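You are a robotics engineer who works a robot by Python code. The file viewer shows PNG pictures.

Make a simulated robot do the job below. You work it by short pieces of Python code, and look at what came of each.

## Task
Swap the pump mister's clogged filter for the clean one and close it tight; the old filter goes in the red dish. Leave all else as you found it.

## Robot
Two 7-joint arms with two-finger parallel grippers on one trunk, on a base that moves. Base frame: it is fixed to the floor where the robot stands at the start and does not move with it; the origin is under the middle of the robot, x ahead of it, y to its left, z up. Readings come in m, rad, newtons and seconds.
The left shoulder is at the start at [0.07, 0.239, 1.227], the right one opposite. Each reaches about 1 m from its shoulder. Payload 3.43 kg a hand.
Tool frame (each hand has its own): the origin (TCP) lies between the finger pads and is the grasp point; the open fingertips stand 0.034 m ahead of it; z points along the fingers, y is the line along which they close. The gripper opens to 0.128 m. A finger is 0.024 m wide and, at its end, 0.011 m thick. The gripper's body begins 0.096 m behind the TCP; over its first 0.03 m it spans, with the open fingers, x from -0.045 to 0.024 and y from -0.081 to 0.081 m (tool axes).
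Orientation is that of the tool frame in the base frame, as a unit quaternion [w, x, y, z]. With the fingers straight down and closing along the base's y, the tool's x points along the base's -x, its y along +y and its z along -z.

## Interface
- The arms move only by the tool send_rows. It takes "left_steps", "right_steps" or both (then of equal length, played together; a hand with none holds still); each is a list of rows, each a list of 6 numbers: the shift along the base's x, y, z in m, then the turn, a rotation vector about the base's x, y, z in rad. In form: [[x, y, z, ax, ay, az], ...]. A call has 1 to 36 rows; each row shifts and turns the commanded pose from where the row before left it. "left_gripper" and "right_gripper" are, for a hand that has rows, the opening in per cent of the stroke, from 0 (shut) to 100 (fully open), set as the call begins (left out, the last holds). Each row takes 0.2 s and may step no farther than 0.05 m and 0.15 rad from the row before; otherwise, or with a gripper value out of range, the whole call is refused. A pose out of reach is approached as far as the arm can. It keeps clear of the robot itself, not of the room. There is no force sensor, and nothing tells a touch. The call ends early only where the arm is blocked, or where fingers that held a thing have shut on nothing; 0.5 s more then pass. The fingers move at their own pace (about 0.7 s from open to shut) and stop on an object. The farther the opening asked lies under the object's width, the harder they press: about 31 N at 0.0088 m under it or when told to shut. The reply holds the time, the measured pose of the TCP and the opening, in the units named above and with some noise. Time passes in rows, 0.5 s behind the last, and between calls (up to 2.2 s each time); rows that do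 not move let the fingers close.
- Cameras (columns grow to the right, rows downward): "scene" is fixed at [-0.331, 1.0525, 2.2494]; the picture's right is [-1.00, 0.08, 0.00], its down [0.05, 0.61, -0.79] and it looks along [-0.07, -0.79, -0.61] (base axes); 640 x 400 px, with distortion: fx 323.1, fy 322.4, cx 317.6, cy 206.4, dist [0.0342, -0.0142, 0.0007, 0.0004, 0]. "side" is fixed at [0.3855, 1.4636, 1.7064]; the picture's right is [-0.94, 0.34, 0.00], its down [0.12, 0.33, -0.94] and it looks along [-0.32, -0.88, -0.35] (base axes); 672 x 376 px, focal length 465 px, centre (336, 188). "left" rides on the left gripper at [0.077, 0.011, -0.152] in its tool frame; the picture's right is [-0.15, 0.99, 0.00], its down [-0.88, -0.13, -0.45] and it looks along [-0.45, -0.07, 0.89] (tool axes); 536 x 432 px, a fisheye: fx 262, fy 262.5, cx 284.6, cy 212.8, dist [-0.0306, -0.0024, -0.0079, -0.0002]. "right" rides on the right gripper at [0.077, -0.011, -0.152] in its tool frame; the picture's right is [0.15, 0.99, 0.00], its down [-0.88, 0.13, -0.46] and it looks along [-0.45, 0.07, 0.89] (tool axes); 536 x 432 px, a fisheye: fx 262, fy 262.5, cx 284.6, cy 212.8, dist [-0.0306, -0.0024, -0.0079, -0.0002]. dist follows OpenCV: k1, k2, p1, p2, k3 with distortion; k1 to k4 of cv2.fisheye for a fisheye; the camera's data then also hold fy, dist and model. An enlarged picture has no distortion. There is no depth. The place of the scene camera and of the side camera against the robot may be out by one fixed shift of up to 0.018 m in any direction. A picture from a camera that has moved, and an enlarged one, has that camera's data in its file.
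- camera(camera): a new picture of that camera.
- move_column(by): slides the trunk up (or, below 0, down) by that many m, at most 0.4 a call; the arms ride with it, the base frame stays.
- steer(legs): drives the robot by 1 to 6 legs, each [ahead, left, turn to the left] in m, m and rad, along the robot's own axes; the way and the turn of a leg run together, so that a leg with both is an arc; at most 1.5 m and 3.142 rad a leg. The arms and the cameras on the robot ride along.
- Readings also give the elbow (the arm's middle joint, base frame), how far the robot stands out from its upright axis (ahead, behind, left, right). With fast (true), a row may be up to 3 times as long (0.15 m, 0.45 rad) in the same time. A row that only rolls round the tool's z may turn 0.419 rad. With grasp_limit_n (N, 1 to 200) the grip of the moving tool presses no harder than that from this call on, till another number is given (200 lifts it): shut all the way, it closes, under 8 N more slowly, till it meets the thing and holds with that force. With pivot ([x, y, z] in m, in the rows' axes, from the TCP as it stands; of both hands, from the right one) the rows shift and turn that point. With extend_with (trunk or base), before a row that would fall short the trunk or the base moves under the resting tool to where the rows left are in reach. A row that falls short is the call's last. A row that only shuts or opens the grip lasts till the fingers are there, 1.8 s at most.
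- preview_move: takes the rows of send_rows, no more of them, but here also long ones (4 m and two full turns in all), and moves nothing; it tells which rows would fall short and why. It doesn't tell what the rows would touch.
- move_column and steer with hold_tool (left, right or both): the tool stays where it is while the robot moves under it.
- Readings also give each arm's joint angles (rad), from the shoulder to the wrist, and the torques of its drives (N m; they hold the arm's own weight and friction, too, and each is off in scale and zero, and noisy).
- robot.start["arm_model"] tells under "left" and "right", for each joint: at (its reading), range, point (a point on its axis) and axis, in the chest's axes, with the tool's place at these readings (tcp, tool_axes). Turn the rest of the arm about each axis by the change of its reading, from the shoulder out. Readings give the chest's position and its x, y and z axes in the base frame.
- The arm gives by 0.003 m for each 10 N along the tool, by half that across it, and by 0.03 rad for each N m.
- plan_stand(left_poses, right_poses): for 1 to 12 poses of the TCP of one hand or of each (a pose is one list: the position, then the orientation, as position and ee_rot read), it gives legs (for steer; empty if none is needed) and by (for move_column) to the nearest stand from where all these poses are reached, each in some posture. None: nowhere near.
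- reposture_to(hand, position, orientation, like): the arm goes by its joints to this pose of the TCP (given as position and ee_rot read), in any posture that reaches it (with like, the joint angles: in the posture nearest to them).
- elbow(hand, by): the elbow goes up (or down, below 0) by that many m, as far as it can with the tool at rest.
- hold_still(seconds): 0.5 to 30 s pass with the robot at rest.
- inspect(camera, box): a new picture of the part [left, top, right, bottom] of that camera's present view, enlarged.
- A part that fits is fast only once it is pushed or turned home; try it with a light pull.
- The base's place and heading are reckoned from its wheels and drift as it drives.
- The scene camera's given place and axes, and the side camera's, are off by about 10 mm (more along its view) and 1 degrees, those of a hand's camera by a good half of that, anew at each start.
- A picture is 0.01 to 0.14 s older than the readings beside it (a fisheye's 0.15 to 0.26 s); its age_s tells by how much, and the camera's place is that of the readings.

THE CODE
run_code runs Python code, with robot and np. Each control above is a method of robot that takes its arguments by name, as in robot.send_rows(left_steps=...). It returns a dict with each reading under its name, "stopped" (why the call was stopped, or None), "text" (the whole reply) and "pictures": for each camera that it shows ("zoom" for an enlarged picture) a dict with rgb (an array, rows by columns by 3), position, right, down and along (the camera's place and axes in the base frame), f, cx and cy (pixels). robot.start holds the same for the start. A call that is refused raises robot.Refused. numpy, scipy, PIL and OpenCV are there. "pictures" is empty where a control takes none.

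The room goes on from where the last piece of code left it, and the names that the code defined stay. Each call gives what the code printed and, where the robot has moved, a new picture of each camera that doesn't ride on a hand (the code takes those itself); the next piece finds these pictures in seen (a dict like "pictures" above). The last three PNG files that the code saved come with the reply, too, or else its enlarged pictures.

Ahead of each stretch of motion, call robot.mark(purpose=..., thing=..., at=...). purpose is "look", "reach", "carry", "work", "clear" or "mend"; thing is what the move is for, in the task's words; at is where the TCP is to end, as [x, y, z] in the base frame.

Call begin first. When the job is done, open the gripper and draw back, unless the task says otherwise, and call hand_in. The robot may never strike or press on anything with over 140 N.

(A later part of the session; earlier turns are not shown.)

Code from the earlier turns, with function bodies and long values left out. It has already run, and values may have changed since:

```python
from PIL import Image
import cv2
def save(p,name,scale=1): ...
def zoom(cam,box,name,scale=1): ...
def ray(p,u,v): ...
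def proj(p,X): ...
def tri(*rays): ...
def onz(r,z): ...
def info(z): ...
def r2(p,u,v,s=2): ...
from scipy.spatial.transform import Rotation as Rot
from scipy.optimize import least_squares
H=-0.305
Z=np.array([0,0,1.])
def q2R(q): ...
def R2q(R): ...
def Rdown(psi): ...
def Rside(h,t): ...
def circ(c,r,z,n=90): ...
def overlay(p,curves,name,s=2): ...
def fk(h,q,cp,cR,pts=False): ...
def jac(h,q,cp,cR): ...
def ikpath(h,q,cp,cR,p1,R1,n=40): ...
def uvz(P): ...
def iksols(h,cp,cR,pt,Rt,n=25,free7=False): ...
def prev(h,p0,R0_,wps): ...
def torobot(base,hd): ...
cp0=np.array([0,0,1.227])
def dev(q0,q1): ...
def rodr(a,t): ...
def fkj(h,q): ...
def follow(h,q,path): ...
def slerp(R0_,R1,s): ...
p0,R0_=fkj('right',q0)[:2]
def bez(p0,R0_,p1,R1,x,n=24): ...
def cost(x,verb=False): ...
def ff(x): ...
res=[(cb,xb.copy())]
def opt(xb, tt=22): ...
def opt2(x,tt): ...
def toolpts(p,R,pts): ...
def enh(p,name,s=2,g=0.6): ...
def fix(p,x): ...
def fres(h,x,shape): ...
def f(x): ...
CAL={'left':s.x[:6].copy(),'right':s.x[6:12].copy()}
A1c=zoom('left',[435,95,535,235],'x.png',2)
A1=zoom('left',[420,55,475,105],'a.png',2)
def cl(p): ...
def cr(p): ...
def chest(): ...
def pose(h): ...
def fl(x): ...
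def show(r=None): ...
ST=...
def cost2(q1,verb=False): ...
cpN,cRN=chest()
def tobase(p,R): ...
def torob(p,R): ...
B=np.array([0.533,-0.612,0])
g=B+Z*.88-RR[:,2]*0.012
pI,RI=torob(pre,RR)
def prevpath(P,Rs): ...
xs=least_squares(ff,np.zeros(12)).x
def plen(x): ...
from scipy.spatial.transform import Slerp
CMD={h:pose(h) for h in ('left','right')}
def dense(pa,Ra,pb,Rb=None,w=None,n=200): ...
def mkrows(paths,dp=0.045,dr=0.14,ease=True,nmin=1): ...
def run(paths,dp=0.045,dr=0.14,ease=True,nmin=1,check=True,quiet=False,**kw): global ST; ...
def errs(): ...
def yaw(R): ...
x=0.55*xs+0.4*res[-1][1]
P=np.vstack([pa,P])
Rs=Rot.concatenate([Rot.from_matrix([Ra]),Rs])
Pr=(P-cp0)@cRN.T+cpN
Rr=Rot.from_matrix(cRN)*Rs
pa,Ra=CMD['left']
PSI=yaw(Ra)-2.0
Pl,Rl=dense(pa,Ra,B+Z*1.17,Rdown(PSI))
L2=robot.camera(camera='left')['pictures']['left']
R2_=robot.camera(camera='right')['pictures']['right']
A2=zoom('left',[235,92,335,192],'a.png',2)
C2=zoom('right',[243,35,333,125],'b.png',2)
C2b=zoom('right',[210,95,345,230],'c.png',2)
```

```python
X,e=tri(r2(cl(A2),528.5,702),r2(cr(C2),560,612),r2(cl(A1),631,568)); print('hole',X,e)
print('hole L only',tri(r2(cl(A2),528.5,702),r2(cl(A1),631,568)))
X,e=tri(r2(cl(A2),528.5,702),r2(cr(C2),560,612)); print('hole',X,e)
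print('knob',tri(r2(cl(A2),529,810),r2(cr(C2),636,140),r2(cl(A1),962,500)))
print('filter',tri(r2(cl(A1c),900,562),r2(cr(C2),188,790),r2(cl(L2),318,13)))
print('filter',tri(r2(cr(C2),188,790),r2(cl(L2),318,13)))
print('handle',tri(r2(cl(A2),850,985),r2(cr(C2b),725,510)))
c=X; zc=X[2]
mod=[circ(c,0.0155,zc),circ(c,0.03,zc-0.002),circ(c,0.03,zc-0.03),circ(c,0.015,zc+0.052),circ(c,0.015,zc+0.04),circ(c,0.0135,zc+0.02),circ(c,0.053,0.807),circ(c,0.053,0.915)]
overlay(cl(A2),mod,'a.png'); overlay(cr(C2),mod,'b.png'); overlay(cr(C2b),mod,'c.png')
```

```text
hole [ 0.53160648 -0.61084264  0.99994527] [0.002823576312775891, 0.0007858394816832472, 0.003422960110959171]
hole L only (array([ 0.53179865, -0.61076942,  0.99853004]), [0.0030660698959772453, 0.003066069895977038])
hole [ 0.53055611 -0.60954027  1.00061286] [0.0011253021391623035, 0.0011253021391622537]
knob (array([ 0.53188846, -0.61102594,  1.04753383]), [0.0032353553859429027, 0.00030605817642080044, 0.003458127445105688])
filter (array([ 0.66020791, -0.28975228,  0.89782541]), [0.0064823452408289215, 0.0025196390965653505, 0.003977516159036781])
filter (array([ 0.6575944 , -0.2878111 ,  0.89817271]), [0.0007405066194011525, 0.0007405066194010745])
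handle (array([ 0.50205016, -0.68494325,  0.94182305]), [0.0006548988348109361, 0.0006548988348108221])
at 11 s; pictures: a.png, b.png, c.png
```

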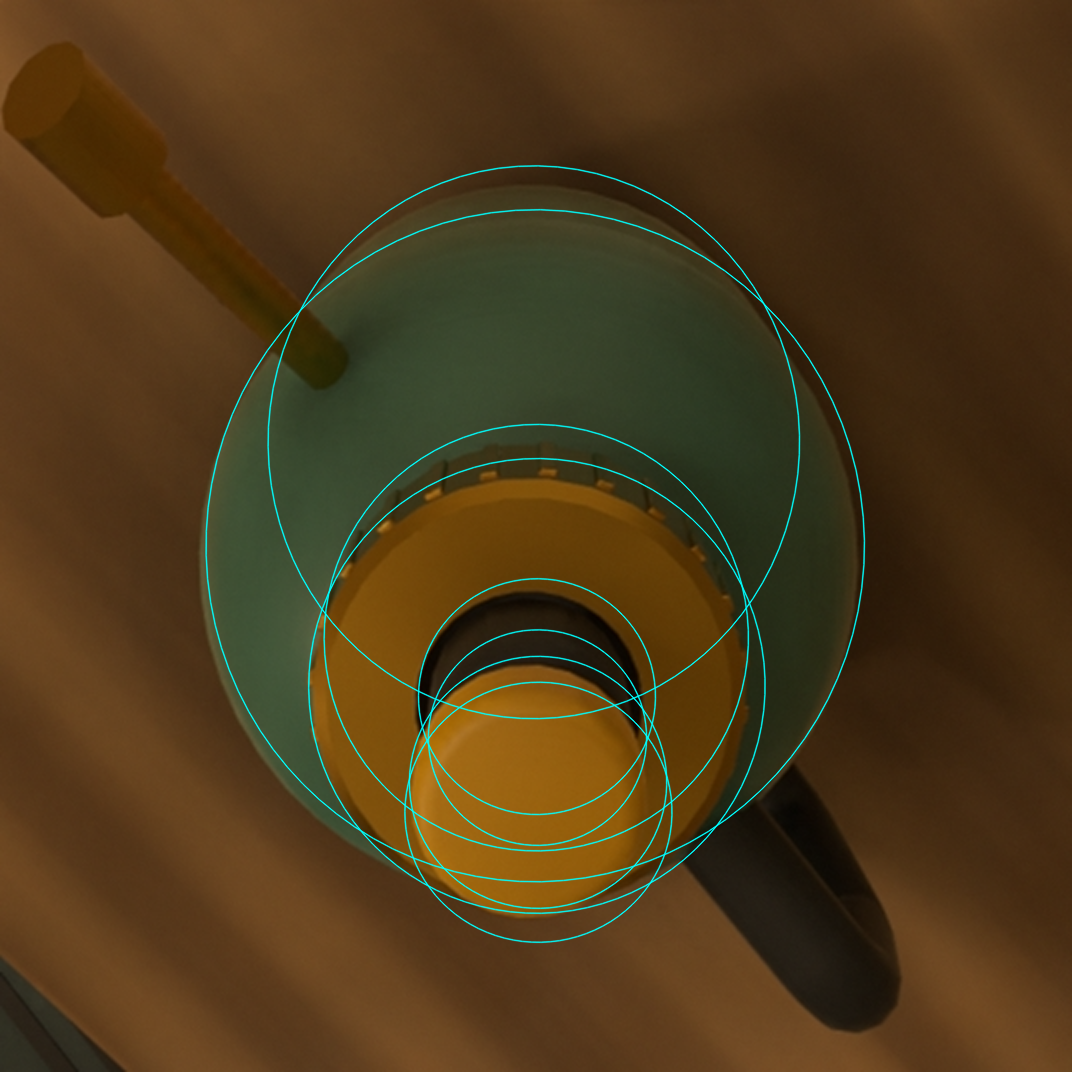

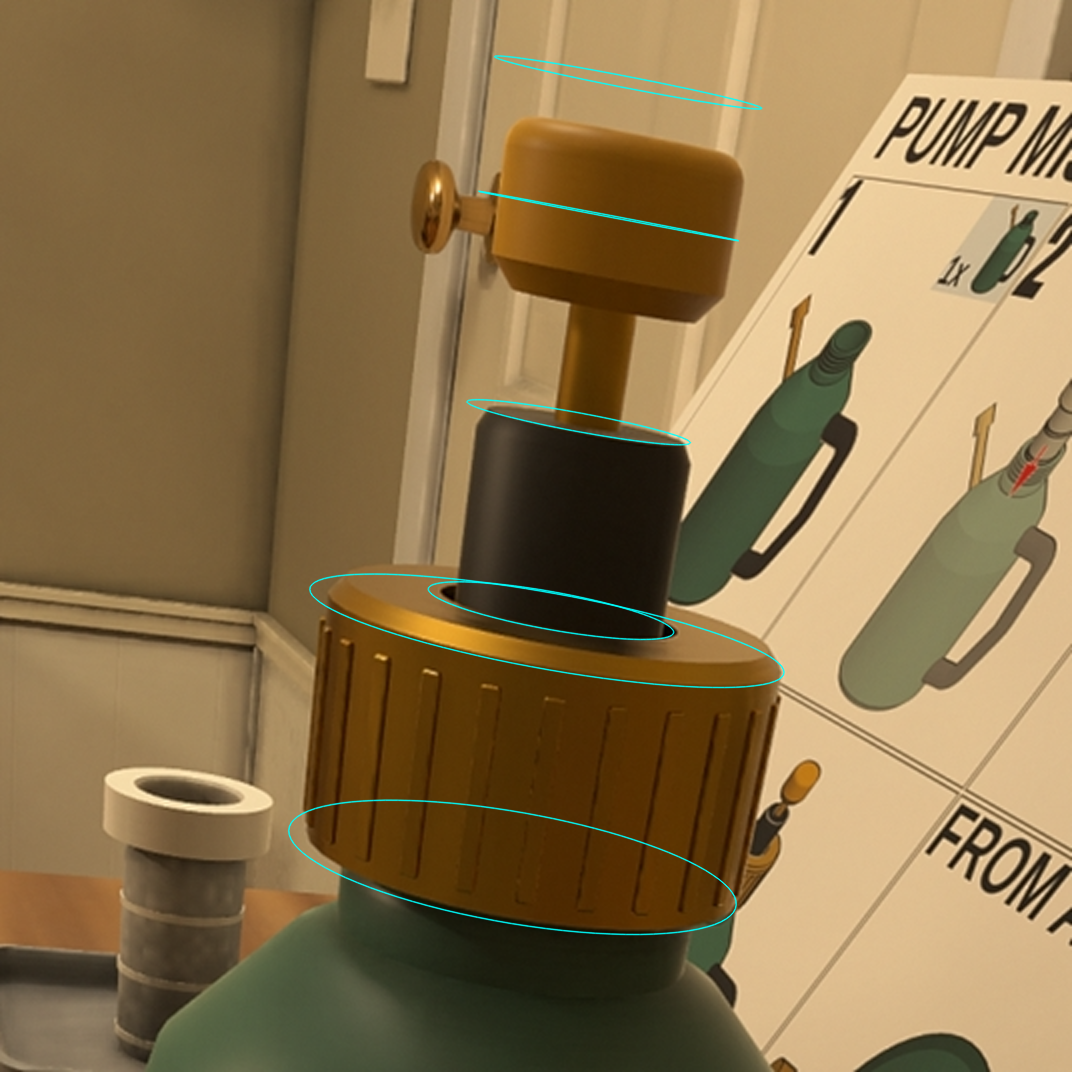

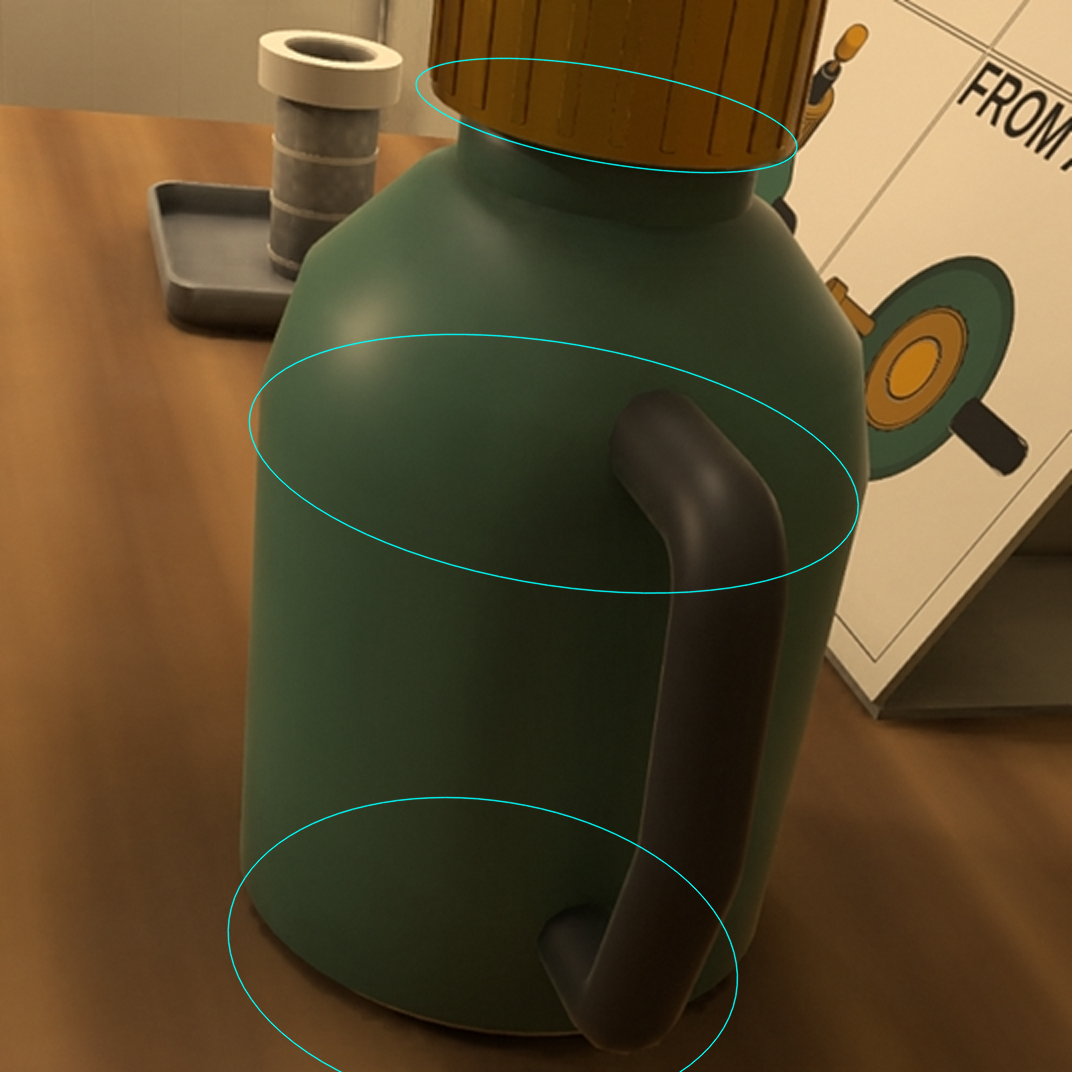

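```python
B=np.array([0.5314,-0.6102,0])
def zbase(p,pts,r):
    out=[]
    for u,v in pts:
        zz=np.linspace(0.79,0.85,601); o,d=r2(p,u,v); Pp=o+np.outer((zz-o[2])/d[2],d); e=np.hypot(Pp[:,0]-B[0],Pp[:,1]-B[1])-r
        out.append(round(zz[np.argmin(np.abs(e))],4))
    return out
print(zbase(cr(C2b),[(400,1010),(480,1030),(560,1033)],0.053))
for tl,zg,al in [(8,0.9,72),(10,0.897,72)]:
    Rg=Rside(H+np.radians(al),np.radians(tl)); g=B+Z*zg-Rg[:,2]*0.012
    P,Rs=dense(*torob(*pose('right')),*torob(g,Rg),n=20)
    Q,mm=follow('right',ST['right_joint angles'],zip(P,Rs.as_matrix())); PP=fk('right',Q[-1],*chest(),True)[2]
    print(np.round(Q[-1],2),mm,uvz(PP[[3,4,5]]))
    prev('right',*pose('right'),[(g,Rg)])
z=zoom('side',[135,130,295,220],'a.png',2)
```

```text
[np.float64(0.8266), np.float64(0.8264), np.float64(0.8267)]
[ 0.26 -0.32 -0.19  1.63 -2.09  1.34 -1.16] 0.0843994067090647 [[-0.401, -0.239, 0.845], [-0.289, -0.231, 0.854], [-0.075, -0.232, 0.936]]
right : every row is in reach
[ 0.26 -0.31 -0.2   1.63 -2.12  1.35 -1.13] 0.09026617117224955 [[-0.399, -0.241, 0.845], [-0.287, -0.232, 0.856], [-0.075, -0.23, 0.941]]
right : every row is in reach
at 11 s; pictures: scene, side, a.png
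```

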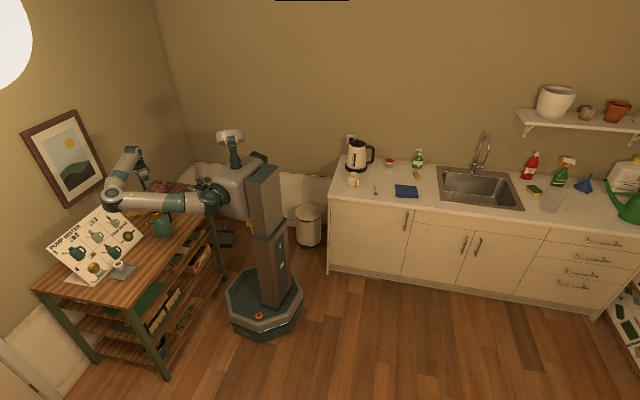

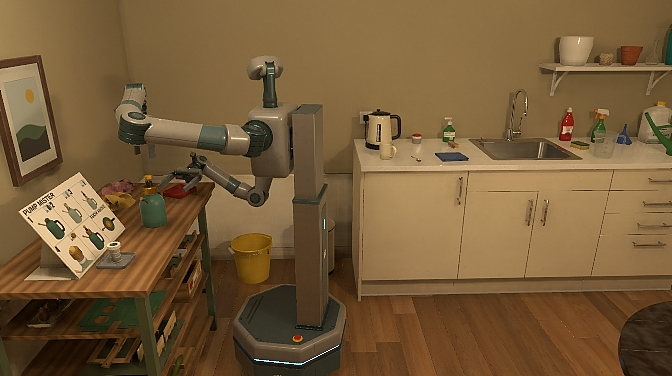

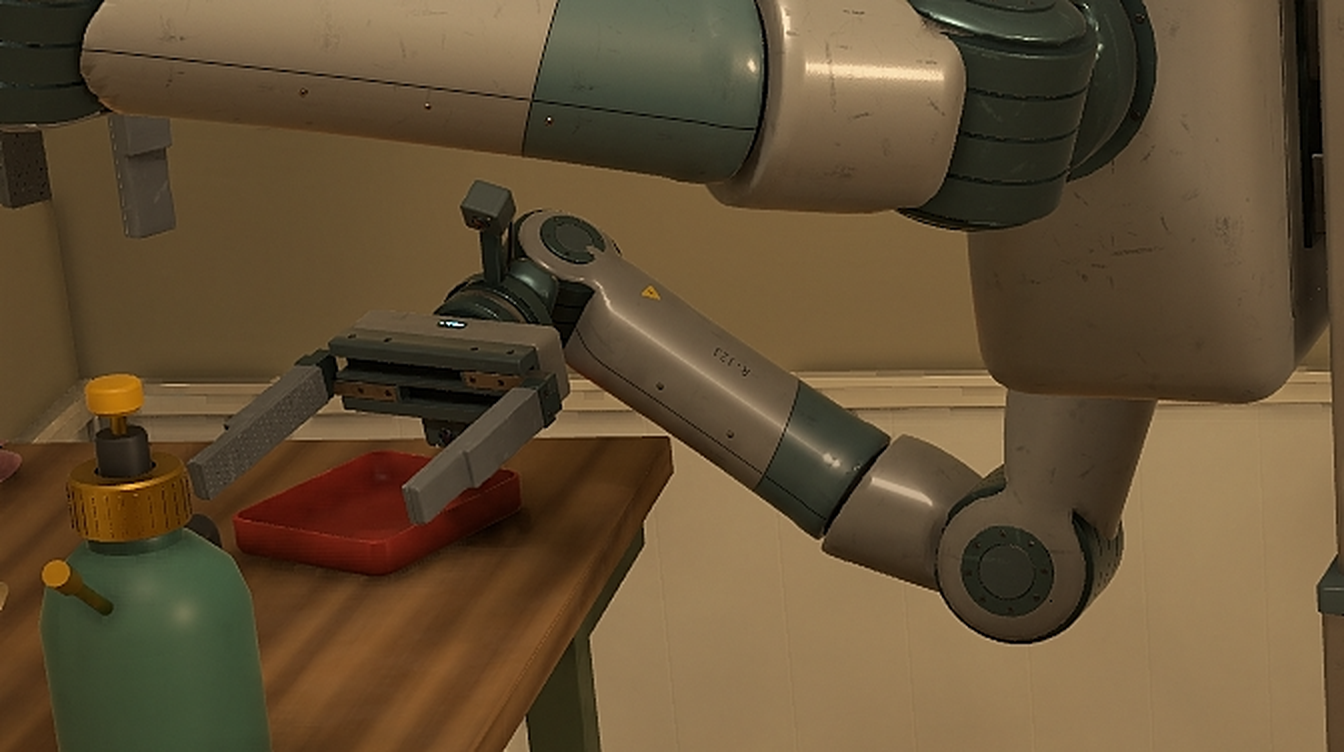

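```python
Rg=Rside(H+np.radians(72),np.radians(10)); g=B+Z*0.898-Rg[:,2]*0.012
PSI=PSI-1.95
robot.mark(purpose='reach',thing='pump mister',at=fl(g))
pa,Ra=pose('left')
run({'left':dense(pa,Ra,B+Z*1.10,Rdown(PSI)),'right':dense(*pose('right'),g,Rg)})
L3=robot.camera(camera='left')['pictures']['left']; save(L3,'a.png',2)
R3=robot.camera(camera='right')['pictures']['right']; save(R3,'b.png',2)
```

```text
15 rows
t 14.7 stopped None chest [-0.0536, -0.5373, 1.228]
  left [0.5319, -0.6113, 1.0999] [0.0, 0.799, -0.602, 0.004] open 0.09 
    q [1.655, 0.731, -1.379, 1.927, 1.71, -1.777, -2.737] 
    tau [22.51, -0.61, 9.96, -0.87, 0.26, -0.18, 0.3]
  right [0.5271, -0.6231, 0.899] [-0.294, 0.68, 0.352, 0.572] open 0.1279 
    q [0.323, -0.134, -0.403, 1.639, -1.979, 1.145, -1.019] 
    tau [16.41, -8.94, 2.47, 8.72, 1.04, -0.38, -0.2]
  err left [ 0.5 -1.1 -0.1] [-4.8 -6.4 -4.2]
  err right [ 2.6 -3.3 -1.1] [-0.9 -2.9  1.3]
at 15 s; pictures: scene, side, a.png, b.png
```

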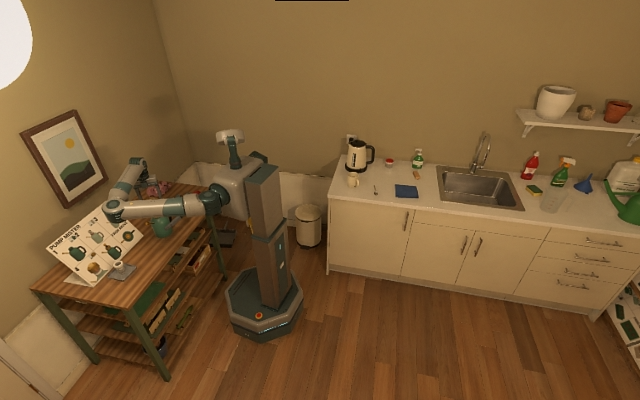

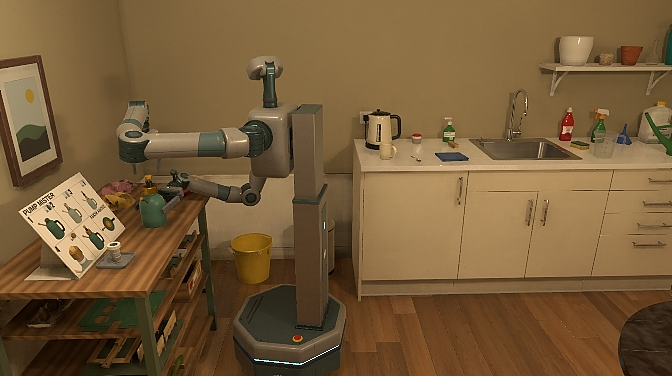

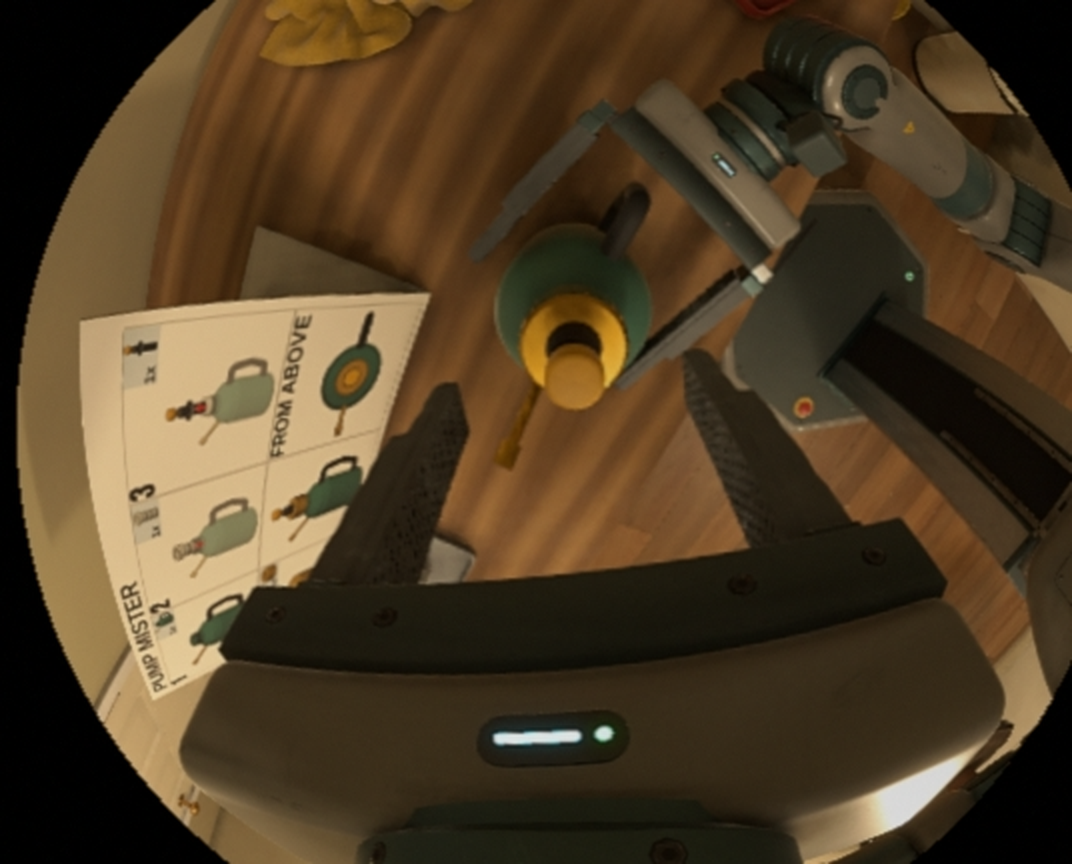

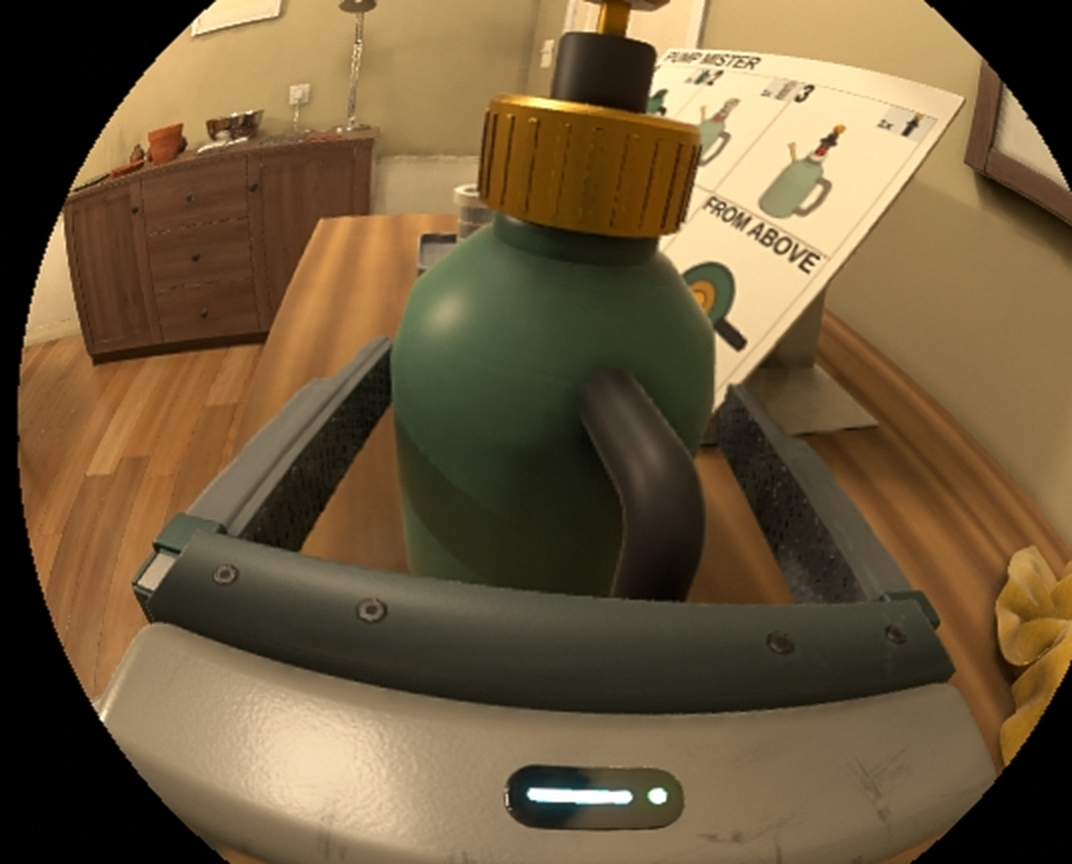

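```python
def rv(v): return Rot.from_rotvec(np.array(v,float)).as_matrix()
CMD['right']=(CMD['right'][0]+np.array([2,-2.4,1.1])/1e3,rv(np.array([-.3,2.3,.1])/1e3)@CMD['right'][1])
CMD['left']=(CMD['left'][0]+np.array([1.3,-1.4,.2])/1e3,rv(np.array([-4.2,-3.8,-1.6])/1e3)@CMD['left'][1])
A3=zoom('left',[237,108,337,208],'a.png',2)
C3=zoom('right',[225,0,365,135],'b.png',2); info(C3)
A3c=robot.inspect(camera='left',box=[70,140,220,290])['pictures']['zoom']
C3c=robot.inspect(camera='right',box=[340,30,480,190])['pictures']['zoom']
save(A3c,'c.png',2)
```

```text
{'position': [0.4391, -0.7281, 1.002], 'right': [0.8208, -0.5527, 0.1443], 'down': [-0.2411, -0.5641, -0.7897], 'along': [0.5179, 0.6134, -0.5963], 'f': 625.6, 'cx': 229.4, 'cy': 727.7, 'age_s': 0.227} (536, 536, 3)
at 15 s; pictures: a.png, b.png, c.png
```

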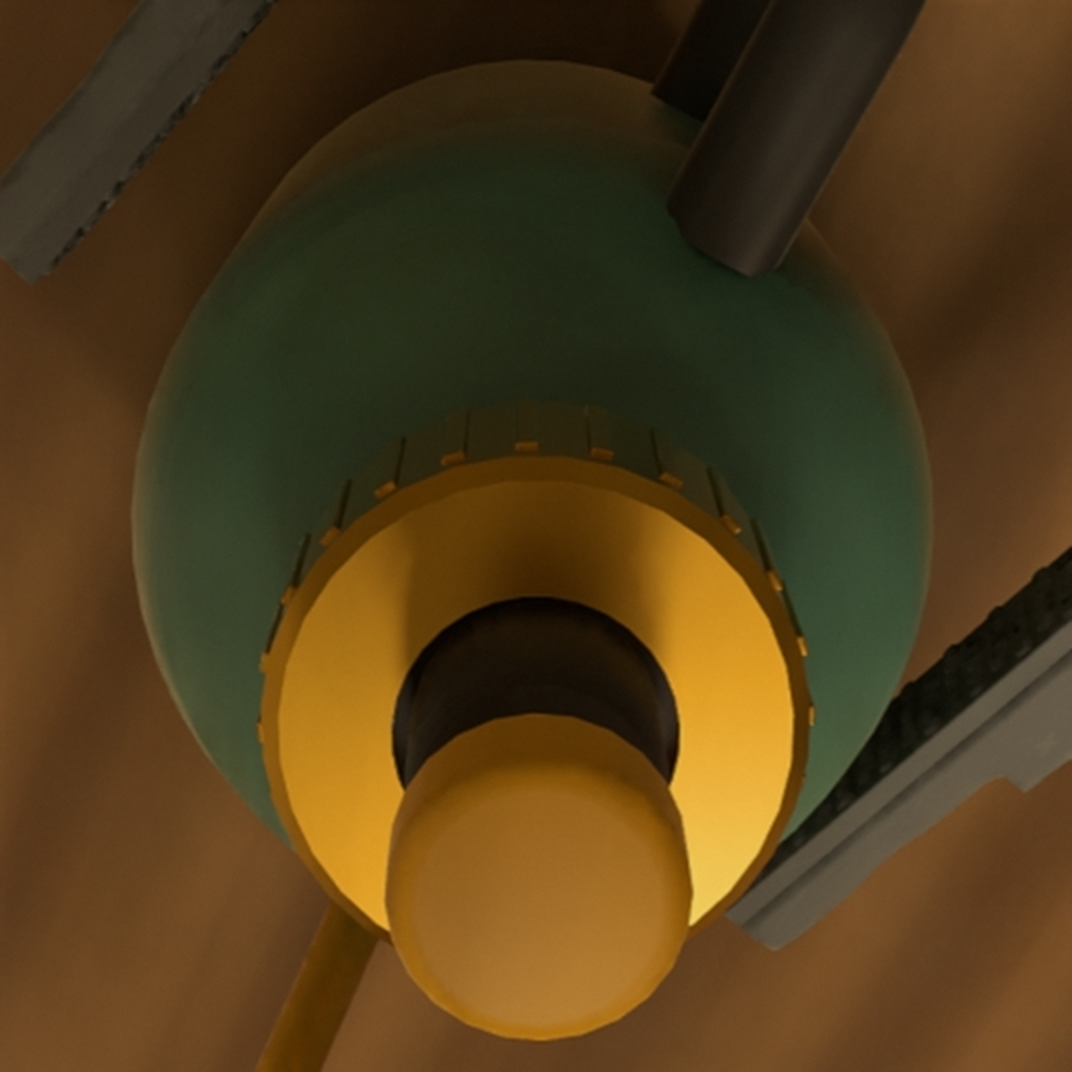

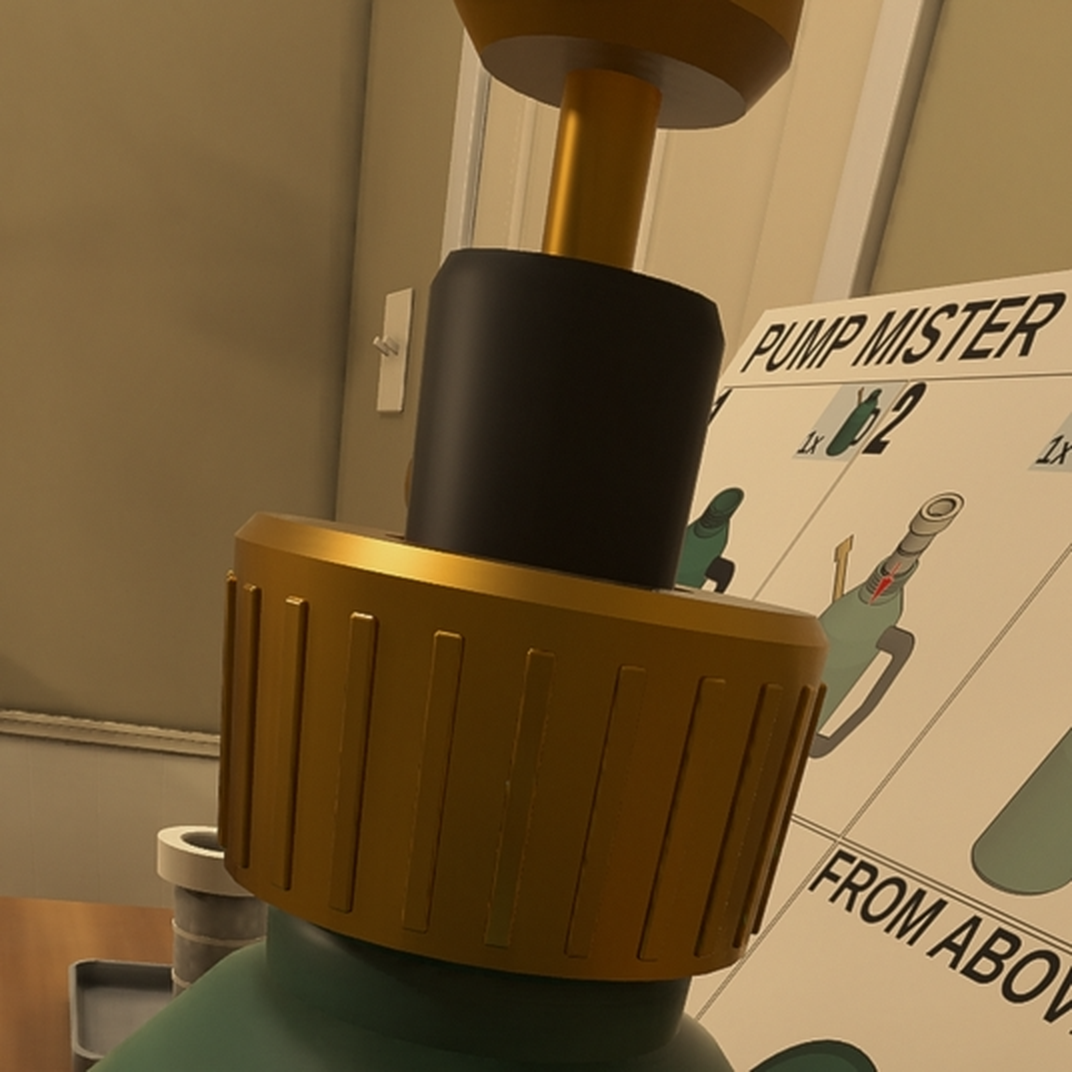

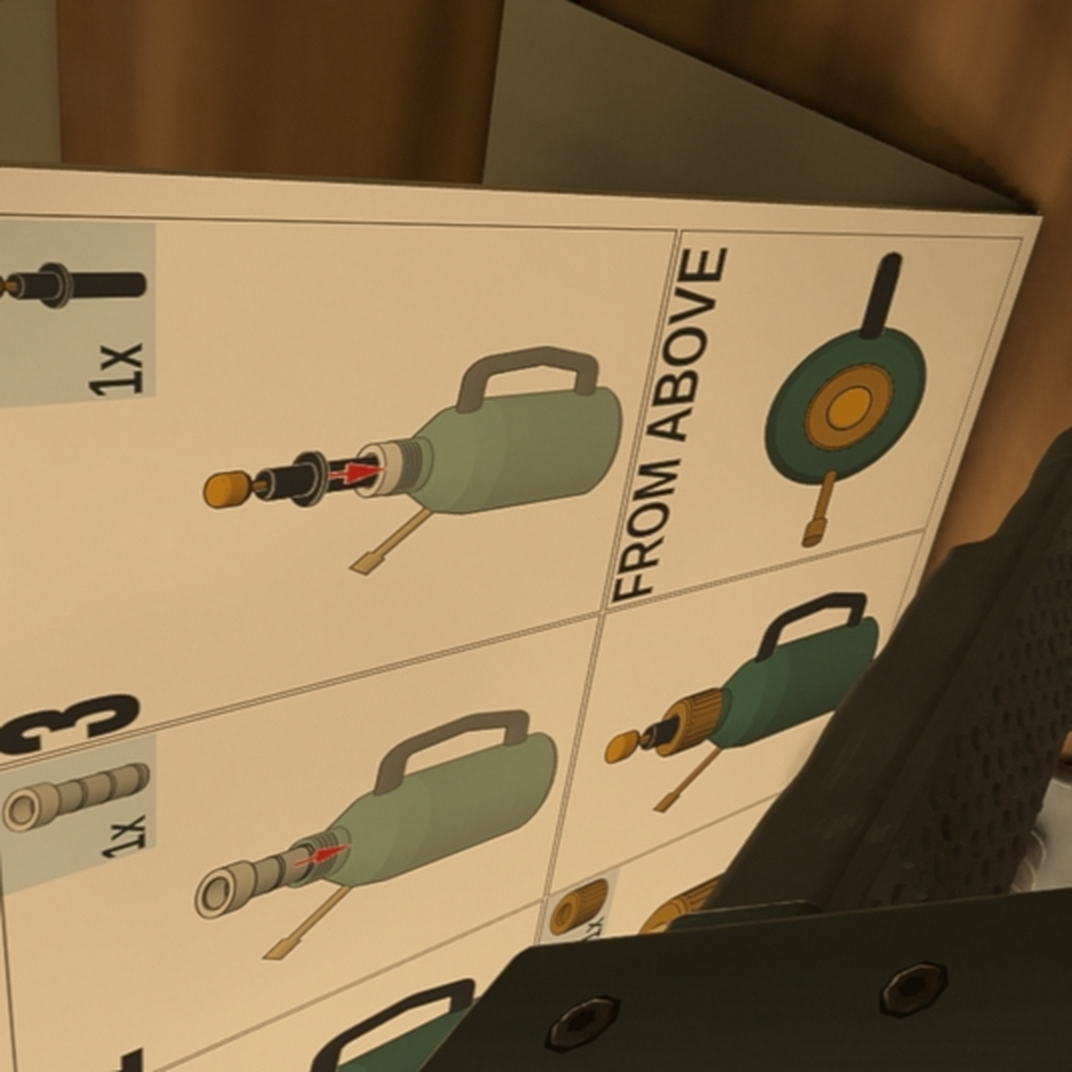

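```python
from scipy.ndimage import map_coordinates, gaussian_filter
def fitcirc(p,c,r,z,win=0.0015,a0=0,a1=2*np.pi,fixr=False,sign=0,n=120,it=2):
    im=gaussian_filter(np.asarray(p['rgb']).astype(float),(0.7,0.7,0)); c=np.array(c[:2],float)
    for _ in range(it):
        pts=[]
        for a in np.linspace(a0,a1,n):
            rr=np.linspace(r-win,r+win,61); Pp=np.stack([c[0]+rr*np.cos(a),c[1]+rr*np.sin(a),np.full(61,z)],1); uv=proj(p,Pp)
            if uv.min()<1 or uv[:,0].max()>im.shape[1]-2 or uv[:,1].max()>im.shape[0]-2: continue
            v=np.stack([map_coordinates(im[...,k],[uv[:,1],uv[:,0]],order=1) for k in range(3)],1); dv=np.gradient(gaussian_filter(v,(2,0)),axis=0)
            gm=np.linalg.norm(dv,axis=1) if sign==0 else sign*dv.sum(1); i=np.argmax(gm)
            if 1<i<59 and gm[i]>0.8: pts.append(Pp[i,:2])
        pts=np.array(pts)
        s=least_squares(lambda x:(np.linalg.norm(pts-x[:2],axis=1)-(r if fixr else x[2]))*1e3,[c[0],c[1],r],loss='cauchy',f_scale=0.12,x_scale=1e-3)
        c=s.x[:2]; r=r if fixr else s.x[2]; win=min(win,0.001)
    return np.array([c[0],c[1],z]),r,int((np.abs(s.fun)<0.25).sum())
def px(p,X): return tuple((proj(p,X)[0]+.5)*2-.5)
hp={}
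for n,Zz,uv in (('A1',A1,(631,568)),('A2',A2,(528.5,702)),('A3',A3,(536,733))):
    c=onz(r2(cl(Zz),*uv),1.0); X,r,k=fitcirc(cl(Zz),c,0.0272,1.0,0.001); X2,r_,k2=fitcirc(cl(Zz),X,0.0147,1.0,0.001,sign=1)
    print(n,np.round(X,4),round(r,4),k,np.round(X2,4),round(r_,4),k2); hp[n]=px(cl(Zz),X if n!='A2' else X2); print(hp[n])
# observations: (point, hand, view id, picture, u, v, sigma px)
OBS=[('hole','left',1,A1,*hp['A1'],2),('hole','left',2,A2,*hp['A2'],2),('hole','left',3,A3,*hp['A3'],2),('hole','right',2,C2,560,612,2),('hole','right',3,C3,541,564,2),
('knob','left',1,A1,962,500,5),('knob','left',2,A2,529,812,4),('knob','left',3,A3,539,912,5),('knob','right',2,C2,629,137,4),
('card','left',1,A1c,413,808,1.5),('card','left',2,L2,613,147,1.5),('card','left',3,A3c,1041,215,2),('card','right',2,C2b,873,700,2),
('ctop','left',1,A1c,671,1063,1.5),('ctop','left',3,L3,79,321,1.5),('ctop','right',2,R2_,846,118,1.5),('ctop','right',3,R3,964,96,1.5),
('filt','left',1,A1c,899,562,1.5),('filt','left',2,L2,318,13,1.5),('filt','right',2,C2,188,790,2),
('bc','left',2,L2,171,77,1.5),('bc','right',2,R2_,366,213,1.5),('bc','right',3,R3,320,217,1.5)]
PT={'hole':np.array([.5315,-.6105,1.0]),'knob':np.array([.5315,-.6105,1.047]),'card':np.array([.653,-.59,.825]),'ctop':np.array([.8,-.65,1.07]),'filt':np.array([.658,-.288,.898]),'bc':np.array([.55,-.04,.82])}
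def BA(sp=0.0005,sr=0.002):
    names=list(PT); views=sorted({(o[1],o[2]) for o in OBS}); n0=16; n1=n0+3*len(names)
    def f(x):
        r=[fres('left',x[:6],x[12:16])/2.5,fres('right',x[6:12],x[12:16])/2.5,x[[0,1,2,6,7,8]]/.005,x[[3,4,5,9,10,11]]/.01,x[12:16]/.0007]
        ro=[]
        for nm,h,vid,p,u,v,sg in OBS:
            k=views.index((h,vid)); q=fix(p,(x[:6] if h=='left' else x[6:12])+x[n1+6*k:n1+6*k+6]); i=names.index(nm)
            ro+=list((np.array(px(q,x[n0+3*i:n0+3*i+3]))-[u,v])/sg)
        vv=x[n1:].reshape(-1,6)
        return np.concatenate([ro]+r+[(vv[:,:3]/sp).ravel(),(vv[:,3:]/sr).ravel()])
    s=least_squares(f,np.r_[CAL['left'],CAL['right'],np.zeros(4),np.concatenate([PT[n] for n in names]),np.zeros(6*len(views))],x_scale=1e-3)
    print('cost',s.cost,'cal',np.round(s.x[:16]*1e3,1))
    for i,n in enumerate(names): print(n,np.round(s.x[n0+3*i:n0+3*i+3],4))
    for k,v in enumerate(views): print(v,np.round(s.x[n1+6*k:n1+6*k+6]*1e3,1))
    print(np.round(s.fun[:2*len(OBS)],1)); return s
s=BA()
```

```text
A1 [ 0.5345 -0.6137  1.    ] 0.0264 100 [ 0.5346 -0.6137  1.    ] 0.0148 84
(np.float64(632.457019581874), np.float64(573.1322095029382))
A2 [ 0.5301 -0.6084  1.    ] 0.0277 53 [ 0.5291 -0.6092  1.    ] 0.0149 71
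(np.float64(528.4094438193943), np.float64(706.0060477989614))
A3 [ 0.5324 -0.6074  1.    ] 0.0265 96 [ 0.5324 -0.6074  1.    ] 0.0148 76
(np.float64(535.3260785467978), np.float64(738.5825978544742))
cost 27.80360167878207 cal [ -2.3   0.8 -10.1   7.9   0.3   0.9   1.3  -2.5  -0.   -2.5  12.8   2.7
   1.2  -0.1   0.3   0. ]
hole [ 0.5322 -0.6092  1.0016]
knob [ 0.5319 -0.6091  1.0496]
card [ 0.6536 -0.5883  0.8276]
ctop [ 0.7926 -0.6327  1.0878]
filt [ 0.6612 -0.2842  0.8976]
bc [ 0.5512 -0.0447  0.8224]
('left', 1) [ 0.1 -0.  -0.2  0.3  1.  -1.1]
('left', 2) [ 0.5 -0.4 -0.1  2.   2.  -0.3]
('left', 3) [ 0.1 -0.3  0.1  0.8  0.7 -0.9]
('right', 2) [-0.1  0.2  0.1 -0.4  0.2  0.6]
('right', 3) [-0.4 -0.3 -0.2  0.1  0.7 -0.4]
[ 0.1  0.1  0.4 -0.5  0.  -0.4 -0.2  0.2 -0.5 -0.3  0.3 -0.2  0.2 -0.2
  0.3 -0.2  0.1  0.1 -0.3  0.8  0.   1.  -0.5  0.5 -0.2  0.   0.2  0.2
  0.8  0.4  0.6 -0.   0.4  0.1 -0.4 -0.9  0.9 -1.2 -0.1 -0.2 -1.5  1.3
  1.3  0.1  1.1  0.8]
at 15 s; pictures: none, as the robot has not moved
```

```python
CAL={'left':s.x[:6].copy(),'right':s.x[6:12].copy()}
B=np.array([0.5321,-0.6092,0])
def shift(h,d,w=(0,0,0),**kw):
    pa,Ra=CMD[h]; return run({h:dense(pa,Ra,pa+np.array(d,float),w=np.array(w,float))},**kw)
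def grip(h,pct,n=1,**kw):
    global ST
    ST=robot.send_rows(**{h+'_steps':[[0]*6]*n,h+'_gripper':pct},**kw); show(); errs()
p,R=pose('right'); off=(B+Z*0.898-p)@R; print(off)
robot.mark(purpose='reach',thing='pump mister',at=fl(p+R[:,1]*off[1]))
shift('right',R[:,1]*off[1]+R[:,2]*0.003,nmin=2)
p,R=pose('right'); off=(B+Z*0.898-p)@R; print(off)
if abs(off[1])<0.0015: grip('right',0)
A4=zoom('left',[237,108,337,208],'a.png',2)
C4=zoom('right',[225,0,365,135],'b.png',2)
```

```text
[ 0.00148309 -0.00397936  0.01418362]
2 rows
t 15.7 stopped None chest [-0.0535, -0.5373, 1.2276]
  left [0.5318, -0.6116, 1.0998] [0.001, 0.799, -0.601, 0.002] open 0.09 
    q [1.656, 0.731, -1.377, 1.925, 1.714, -1.778, -2.737] 
    tau [24.21, -0.09, 9.23, -0.72, 0.25, -0.33, 0.26]
  right [0.526, -0.6172, 0.8993] [-0.295, 0.68, 0.351, 0.572] open 0.1279 
    q [0.323, -0.119, -0.436, 1.649, -1.977, 1.115, -0.998] 
    tau [15.89, -8.36, 1.95, 8.0, 1.01, -0.25, -0.1]
  err left [-0.9 -0.  -0.4] [ 0.2  1.8 -1. ]
  err right [ 1.   0.3 -1.4] [ 1.9 -3.9  1. ]
[0.00044276 0.00033528 0.01012875]
t 16.7 stopped None chest [-0.0532, -0.5362, 1.2264]
  left [0.5324, -0.6111, 1.1004] [0.002, 0.799, -0.601, 0.002] open 0.09 
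    q [1.656, 0.731, -1.377, 1.925, 1.714, -1.778, -2.737] 
    tau [22.39, -0.76, 9.94, 0.41, 0.02, -0.33, 0.32]
  right [0.5261, -0.6172, 0.899] [-0.295, 0.68, 0.352, 0.571] open 0.1055 
    q [0.323, -0.119, -0.436, 1.651, -1.977, 1.117, -0.995] 
    tau [14.82, -7.8, 3.03, 8.54, 1.29, -0.1, -0.43]
  err left [-0.3  0.5  0.2] [-1.4  3.  -1. ]
  err right [ 1.1  0.3 -1.7] [ 0.1 -3.1  2.9]
at 17 s; pictures: scene, side, a.png, b.png
```

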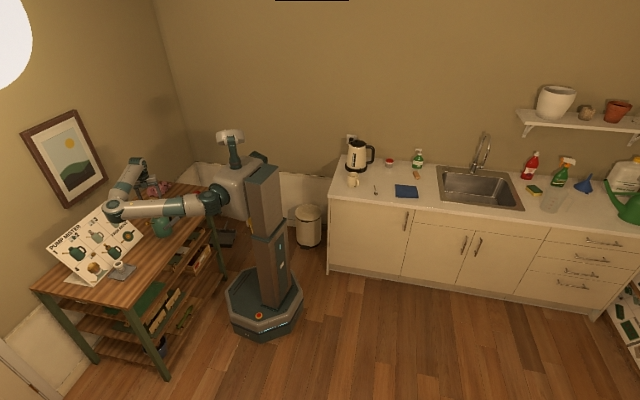

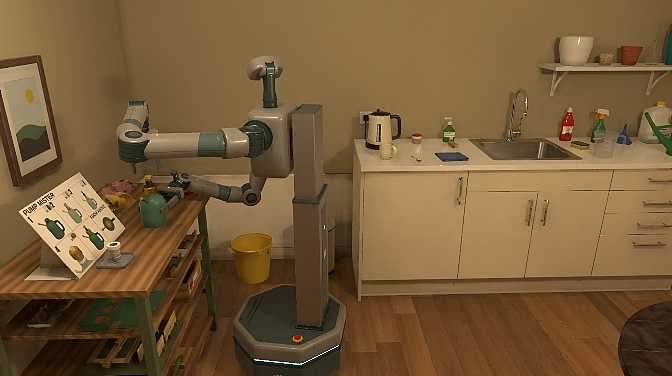

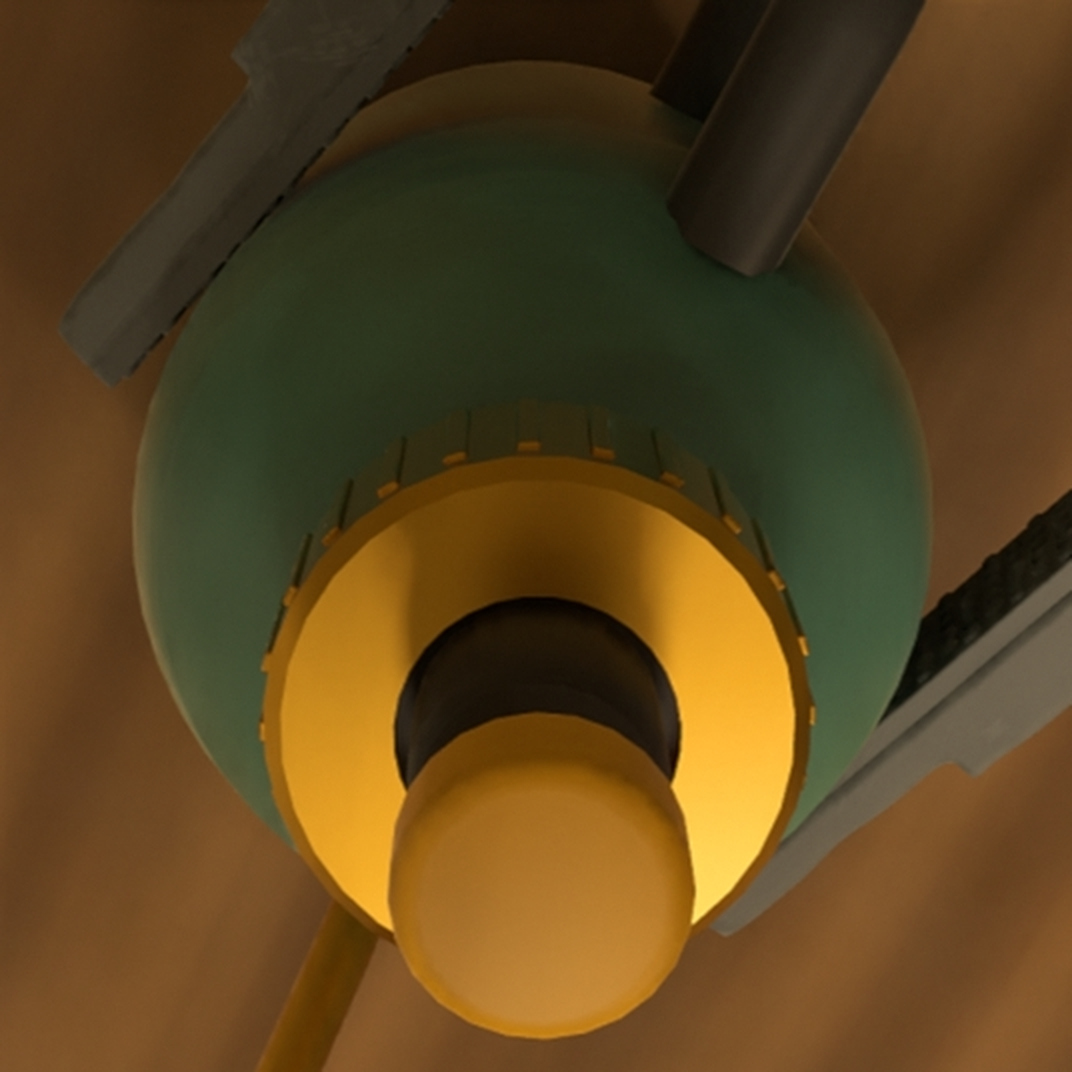

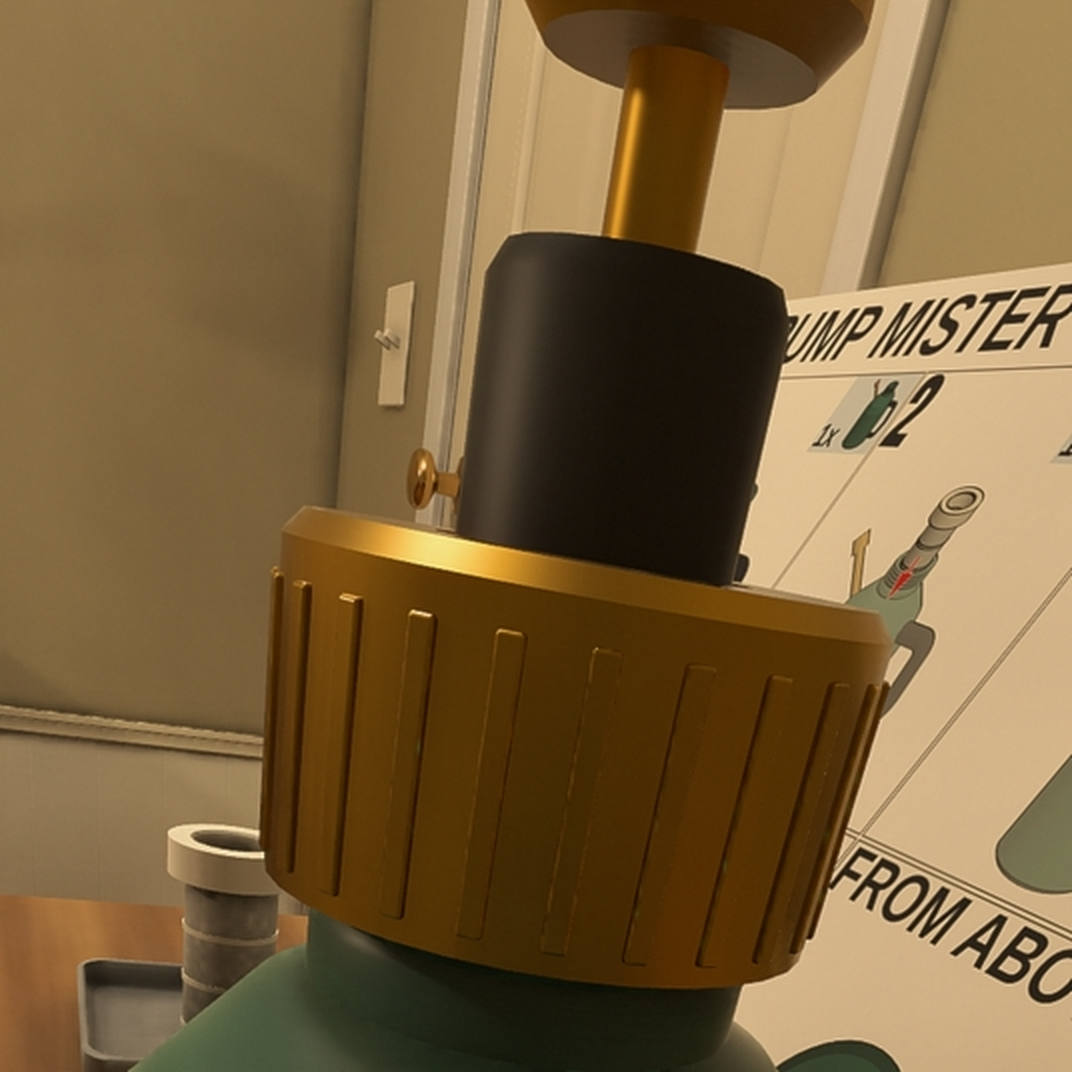

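```python
CREF=cr(C4)
def refd(p):
    q=dict(p)
    for k in ('position','right','down','along'): q[k]=CREF[k]
    return q
N_=B-CREF['position']; N_[2]=0; DC=np.linalg.norm(N_); N_/=DC; S_=np.array([N_[1],-N_[0],0]); print(N_,S_,DC,CREF['position'])
def rect(p,s0=-0.05,s1=0.05,z0=0.955,z1=1.04,k=11000):
    ss=np.arange(s0,s1,1/k); zz=np.arange(z1,z0,-1/k); Sg,Zg=np.meshgrid(ss,zz)
    uv=proj(refd(p),B+Sg.reshape(-1,1)*S_+Zg.reshape(-1,1)*Z).reshape(*Sg.shape,2).astype(np.float32)
    return cv2.remap(np.asarray(p['rgb']).astype(np.uint8),uv[...,0],uv[...,1],cv2.INTER_CUBIC),ss,zz
def sideview(name,box=[215,0,385,140],p=None,gam=0.75,**kw):
    p=p or robot.inspect(camera='right',box=box)['pictures']['zoom']
    im,ss,zz=rect(p,**kw); im=((im/255.)**gam*255).astype(np.uint8)
    for m in range(int(np.ceil(ss[0]*200)),int(ss[-1]*200)+1):
        x=int(np.argmin(abs(ss-m/200))); cv2.line(im,(x,im.shape[0]-14),(x,im.shape[0]),(0,255,255),1); cv2.line(im,(x,0),(x,10),(0,255,255),1)
        if m%2==0: cv2.putText(im,str(m*5),(x-10,im.shape[0]-18),0,0.45,(0,255,255),1)
    for m in range(int(np.ceil(zz[-1]*200)),int(zz[0]*200)+1):
        y=int(np.argmin(abs(zz-m/200))); cv2.line(im,(0,y),(14,y),(0,255,255),1); cv2.putText(im,str(m*5),(16,y+4),0,0.45,(0,255,255),1)
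    Image.fromarray(im).save(name); return p
sideview('c.png',p=C4)
def goto(p,psi=None,**kw):
    global PSI
    pa,Ra=CMD['left']; psi=PSI if psi is None else psi
    n=200; S=np.linspace(0,1,n+1)[:,None]; tilt=Rot.from_matrix(Ra@Rdown(PSI).T).as_rotvec()
    Rs=Rot.from_rotvec((1-S)*tilt+S*TILT)*Rot.from_rotvec((PSI+(psi-PSI)*S)*Z)*Rot.from_matrix(Rdown(0))
    r=run({'left':(pa+(np.array(p)-pa)*S,Rs)},**kw); PSI=psi; return r
TILT=np.zeros(3)
tgt=B+Z*1.010+np.array([0.0004,0,0])
robot.mark(purpose='reach',thing="pump mister's screw collar",at=fl(tgt))
goto(tgt,dp=0.025,left_gripper=62)
A5=zoom('left',[215,130,365,270],'a.png',2)
C5=sideview('b.png')
```

```text
[0.64483552 0.76432136 0.        ] [ 0.76432136 -0.64483552  0.        ] 0.1455247062273341 [ 0.4382605  -0.72042764  1.00521969]
5 rows
t 18.3 stopped None chest [-0.0546, -0.5363, 1.2309]
  left [0.5329, -0.6076, 1.0101] [0.002, 0.799, -0.601, -0.001] open 0.0793 
    q [1.508, 0.757, -1.44, 1.965, 1.56, -1.667, -2.745] 
    tau [21.81, 1.05, 9.75, 0.51, 0.17, -0.25, 0.27]
  right [0.5258, -0.6173, 0.899] [-0.295, 0.681, 0.352, 0.571] open 0.1055 
    q [0.321, -0.117, -0.436, 1.642, -1.974, 1.114, -1.007] 
    tau [13.74, -6.66, 3.04, 7.79, 1.03, -0.14, -0.3]
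  err left [0.4 1.6 0.1] [-2.   4.  -2.6]
  err right [ 0.8  0.2 -1.7] [-0.5 -2.   2.2]
at 18 s; pictures: scene, side, c.png, a.png, b.png
```

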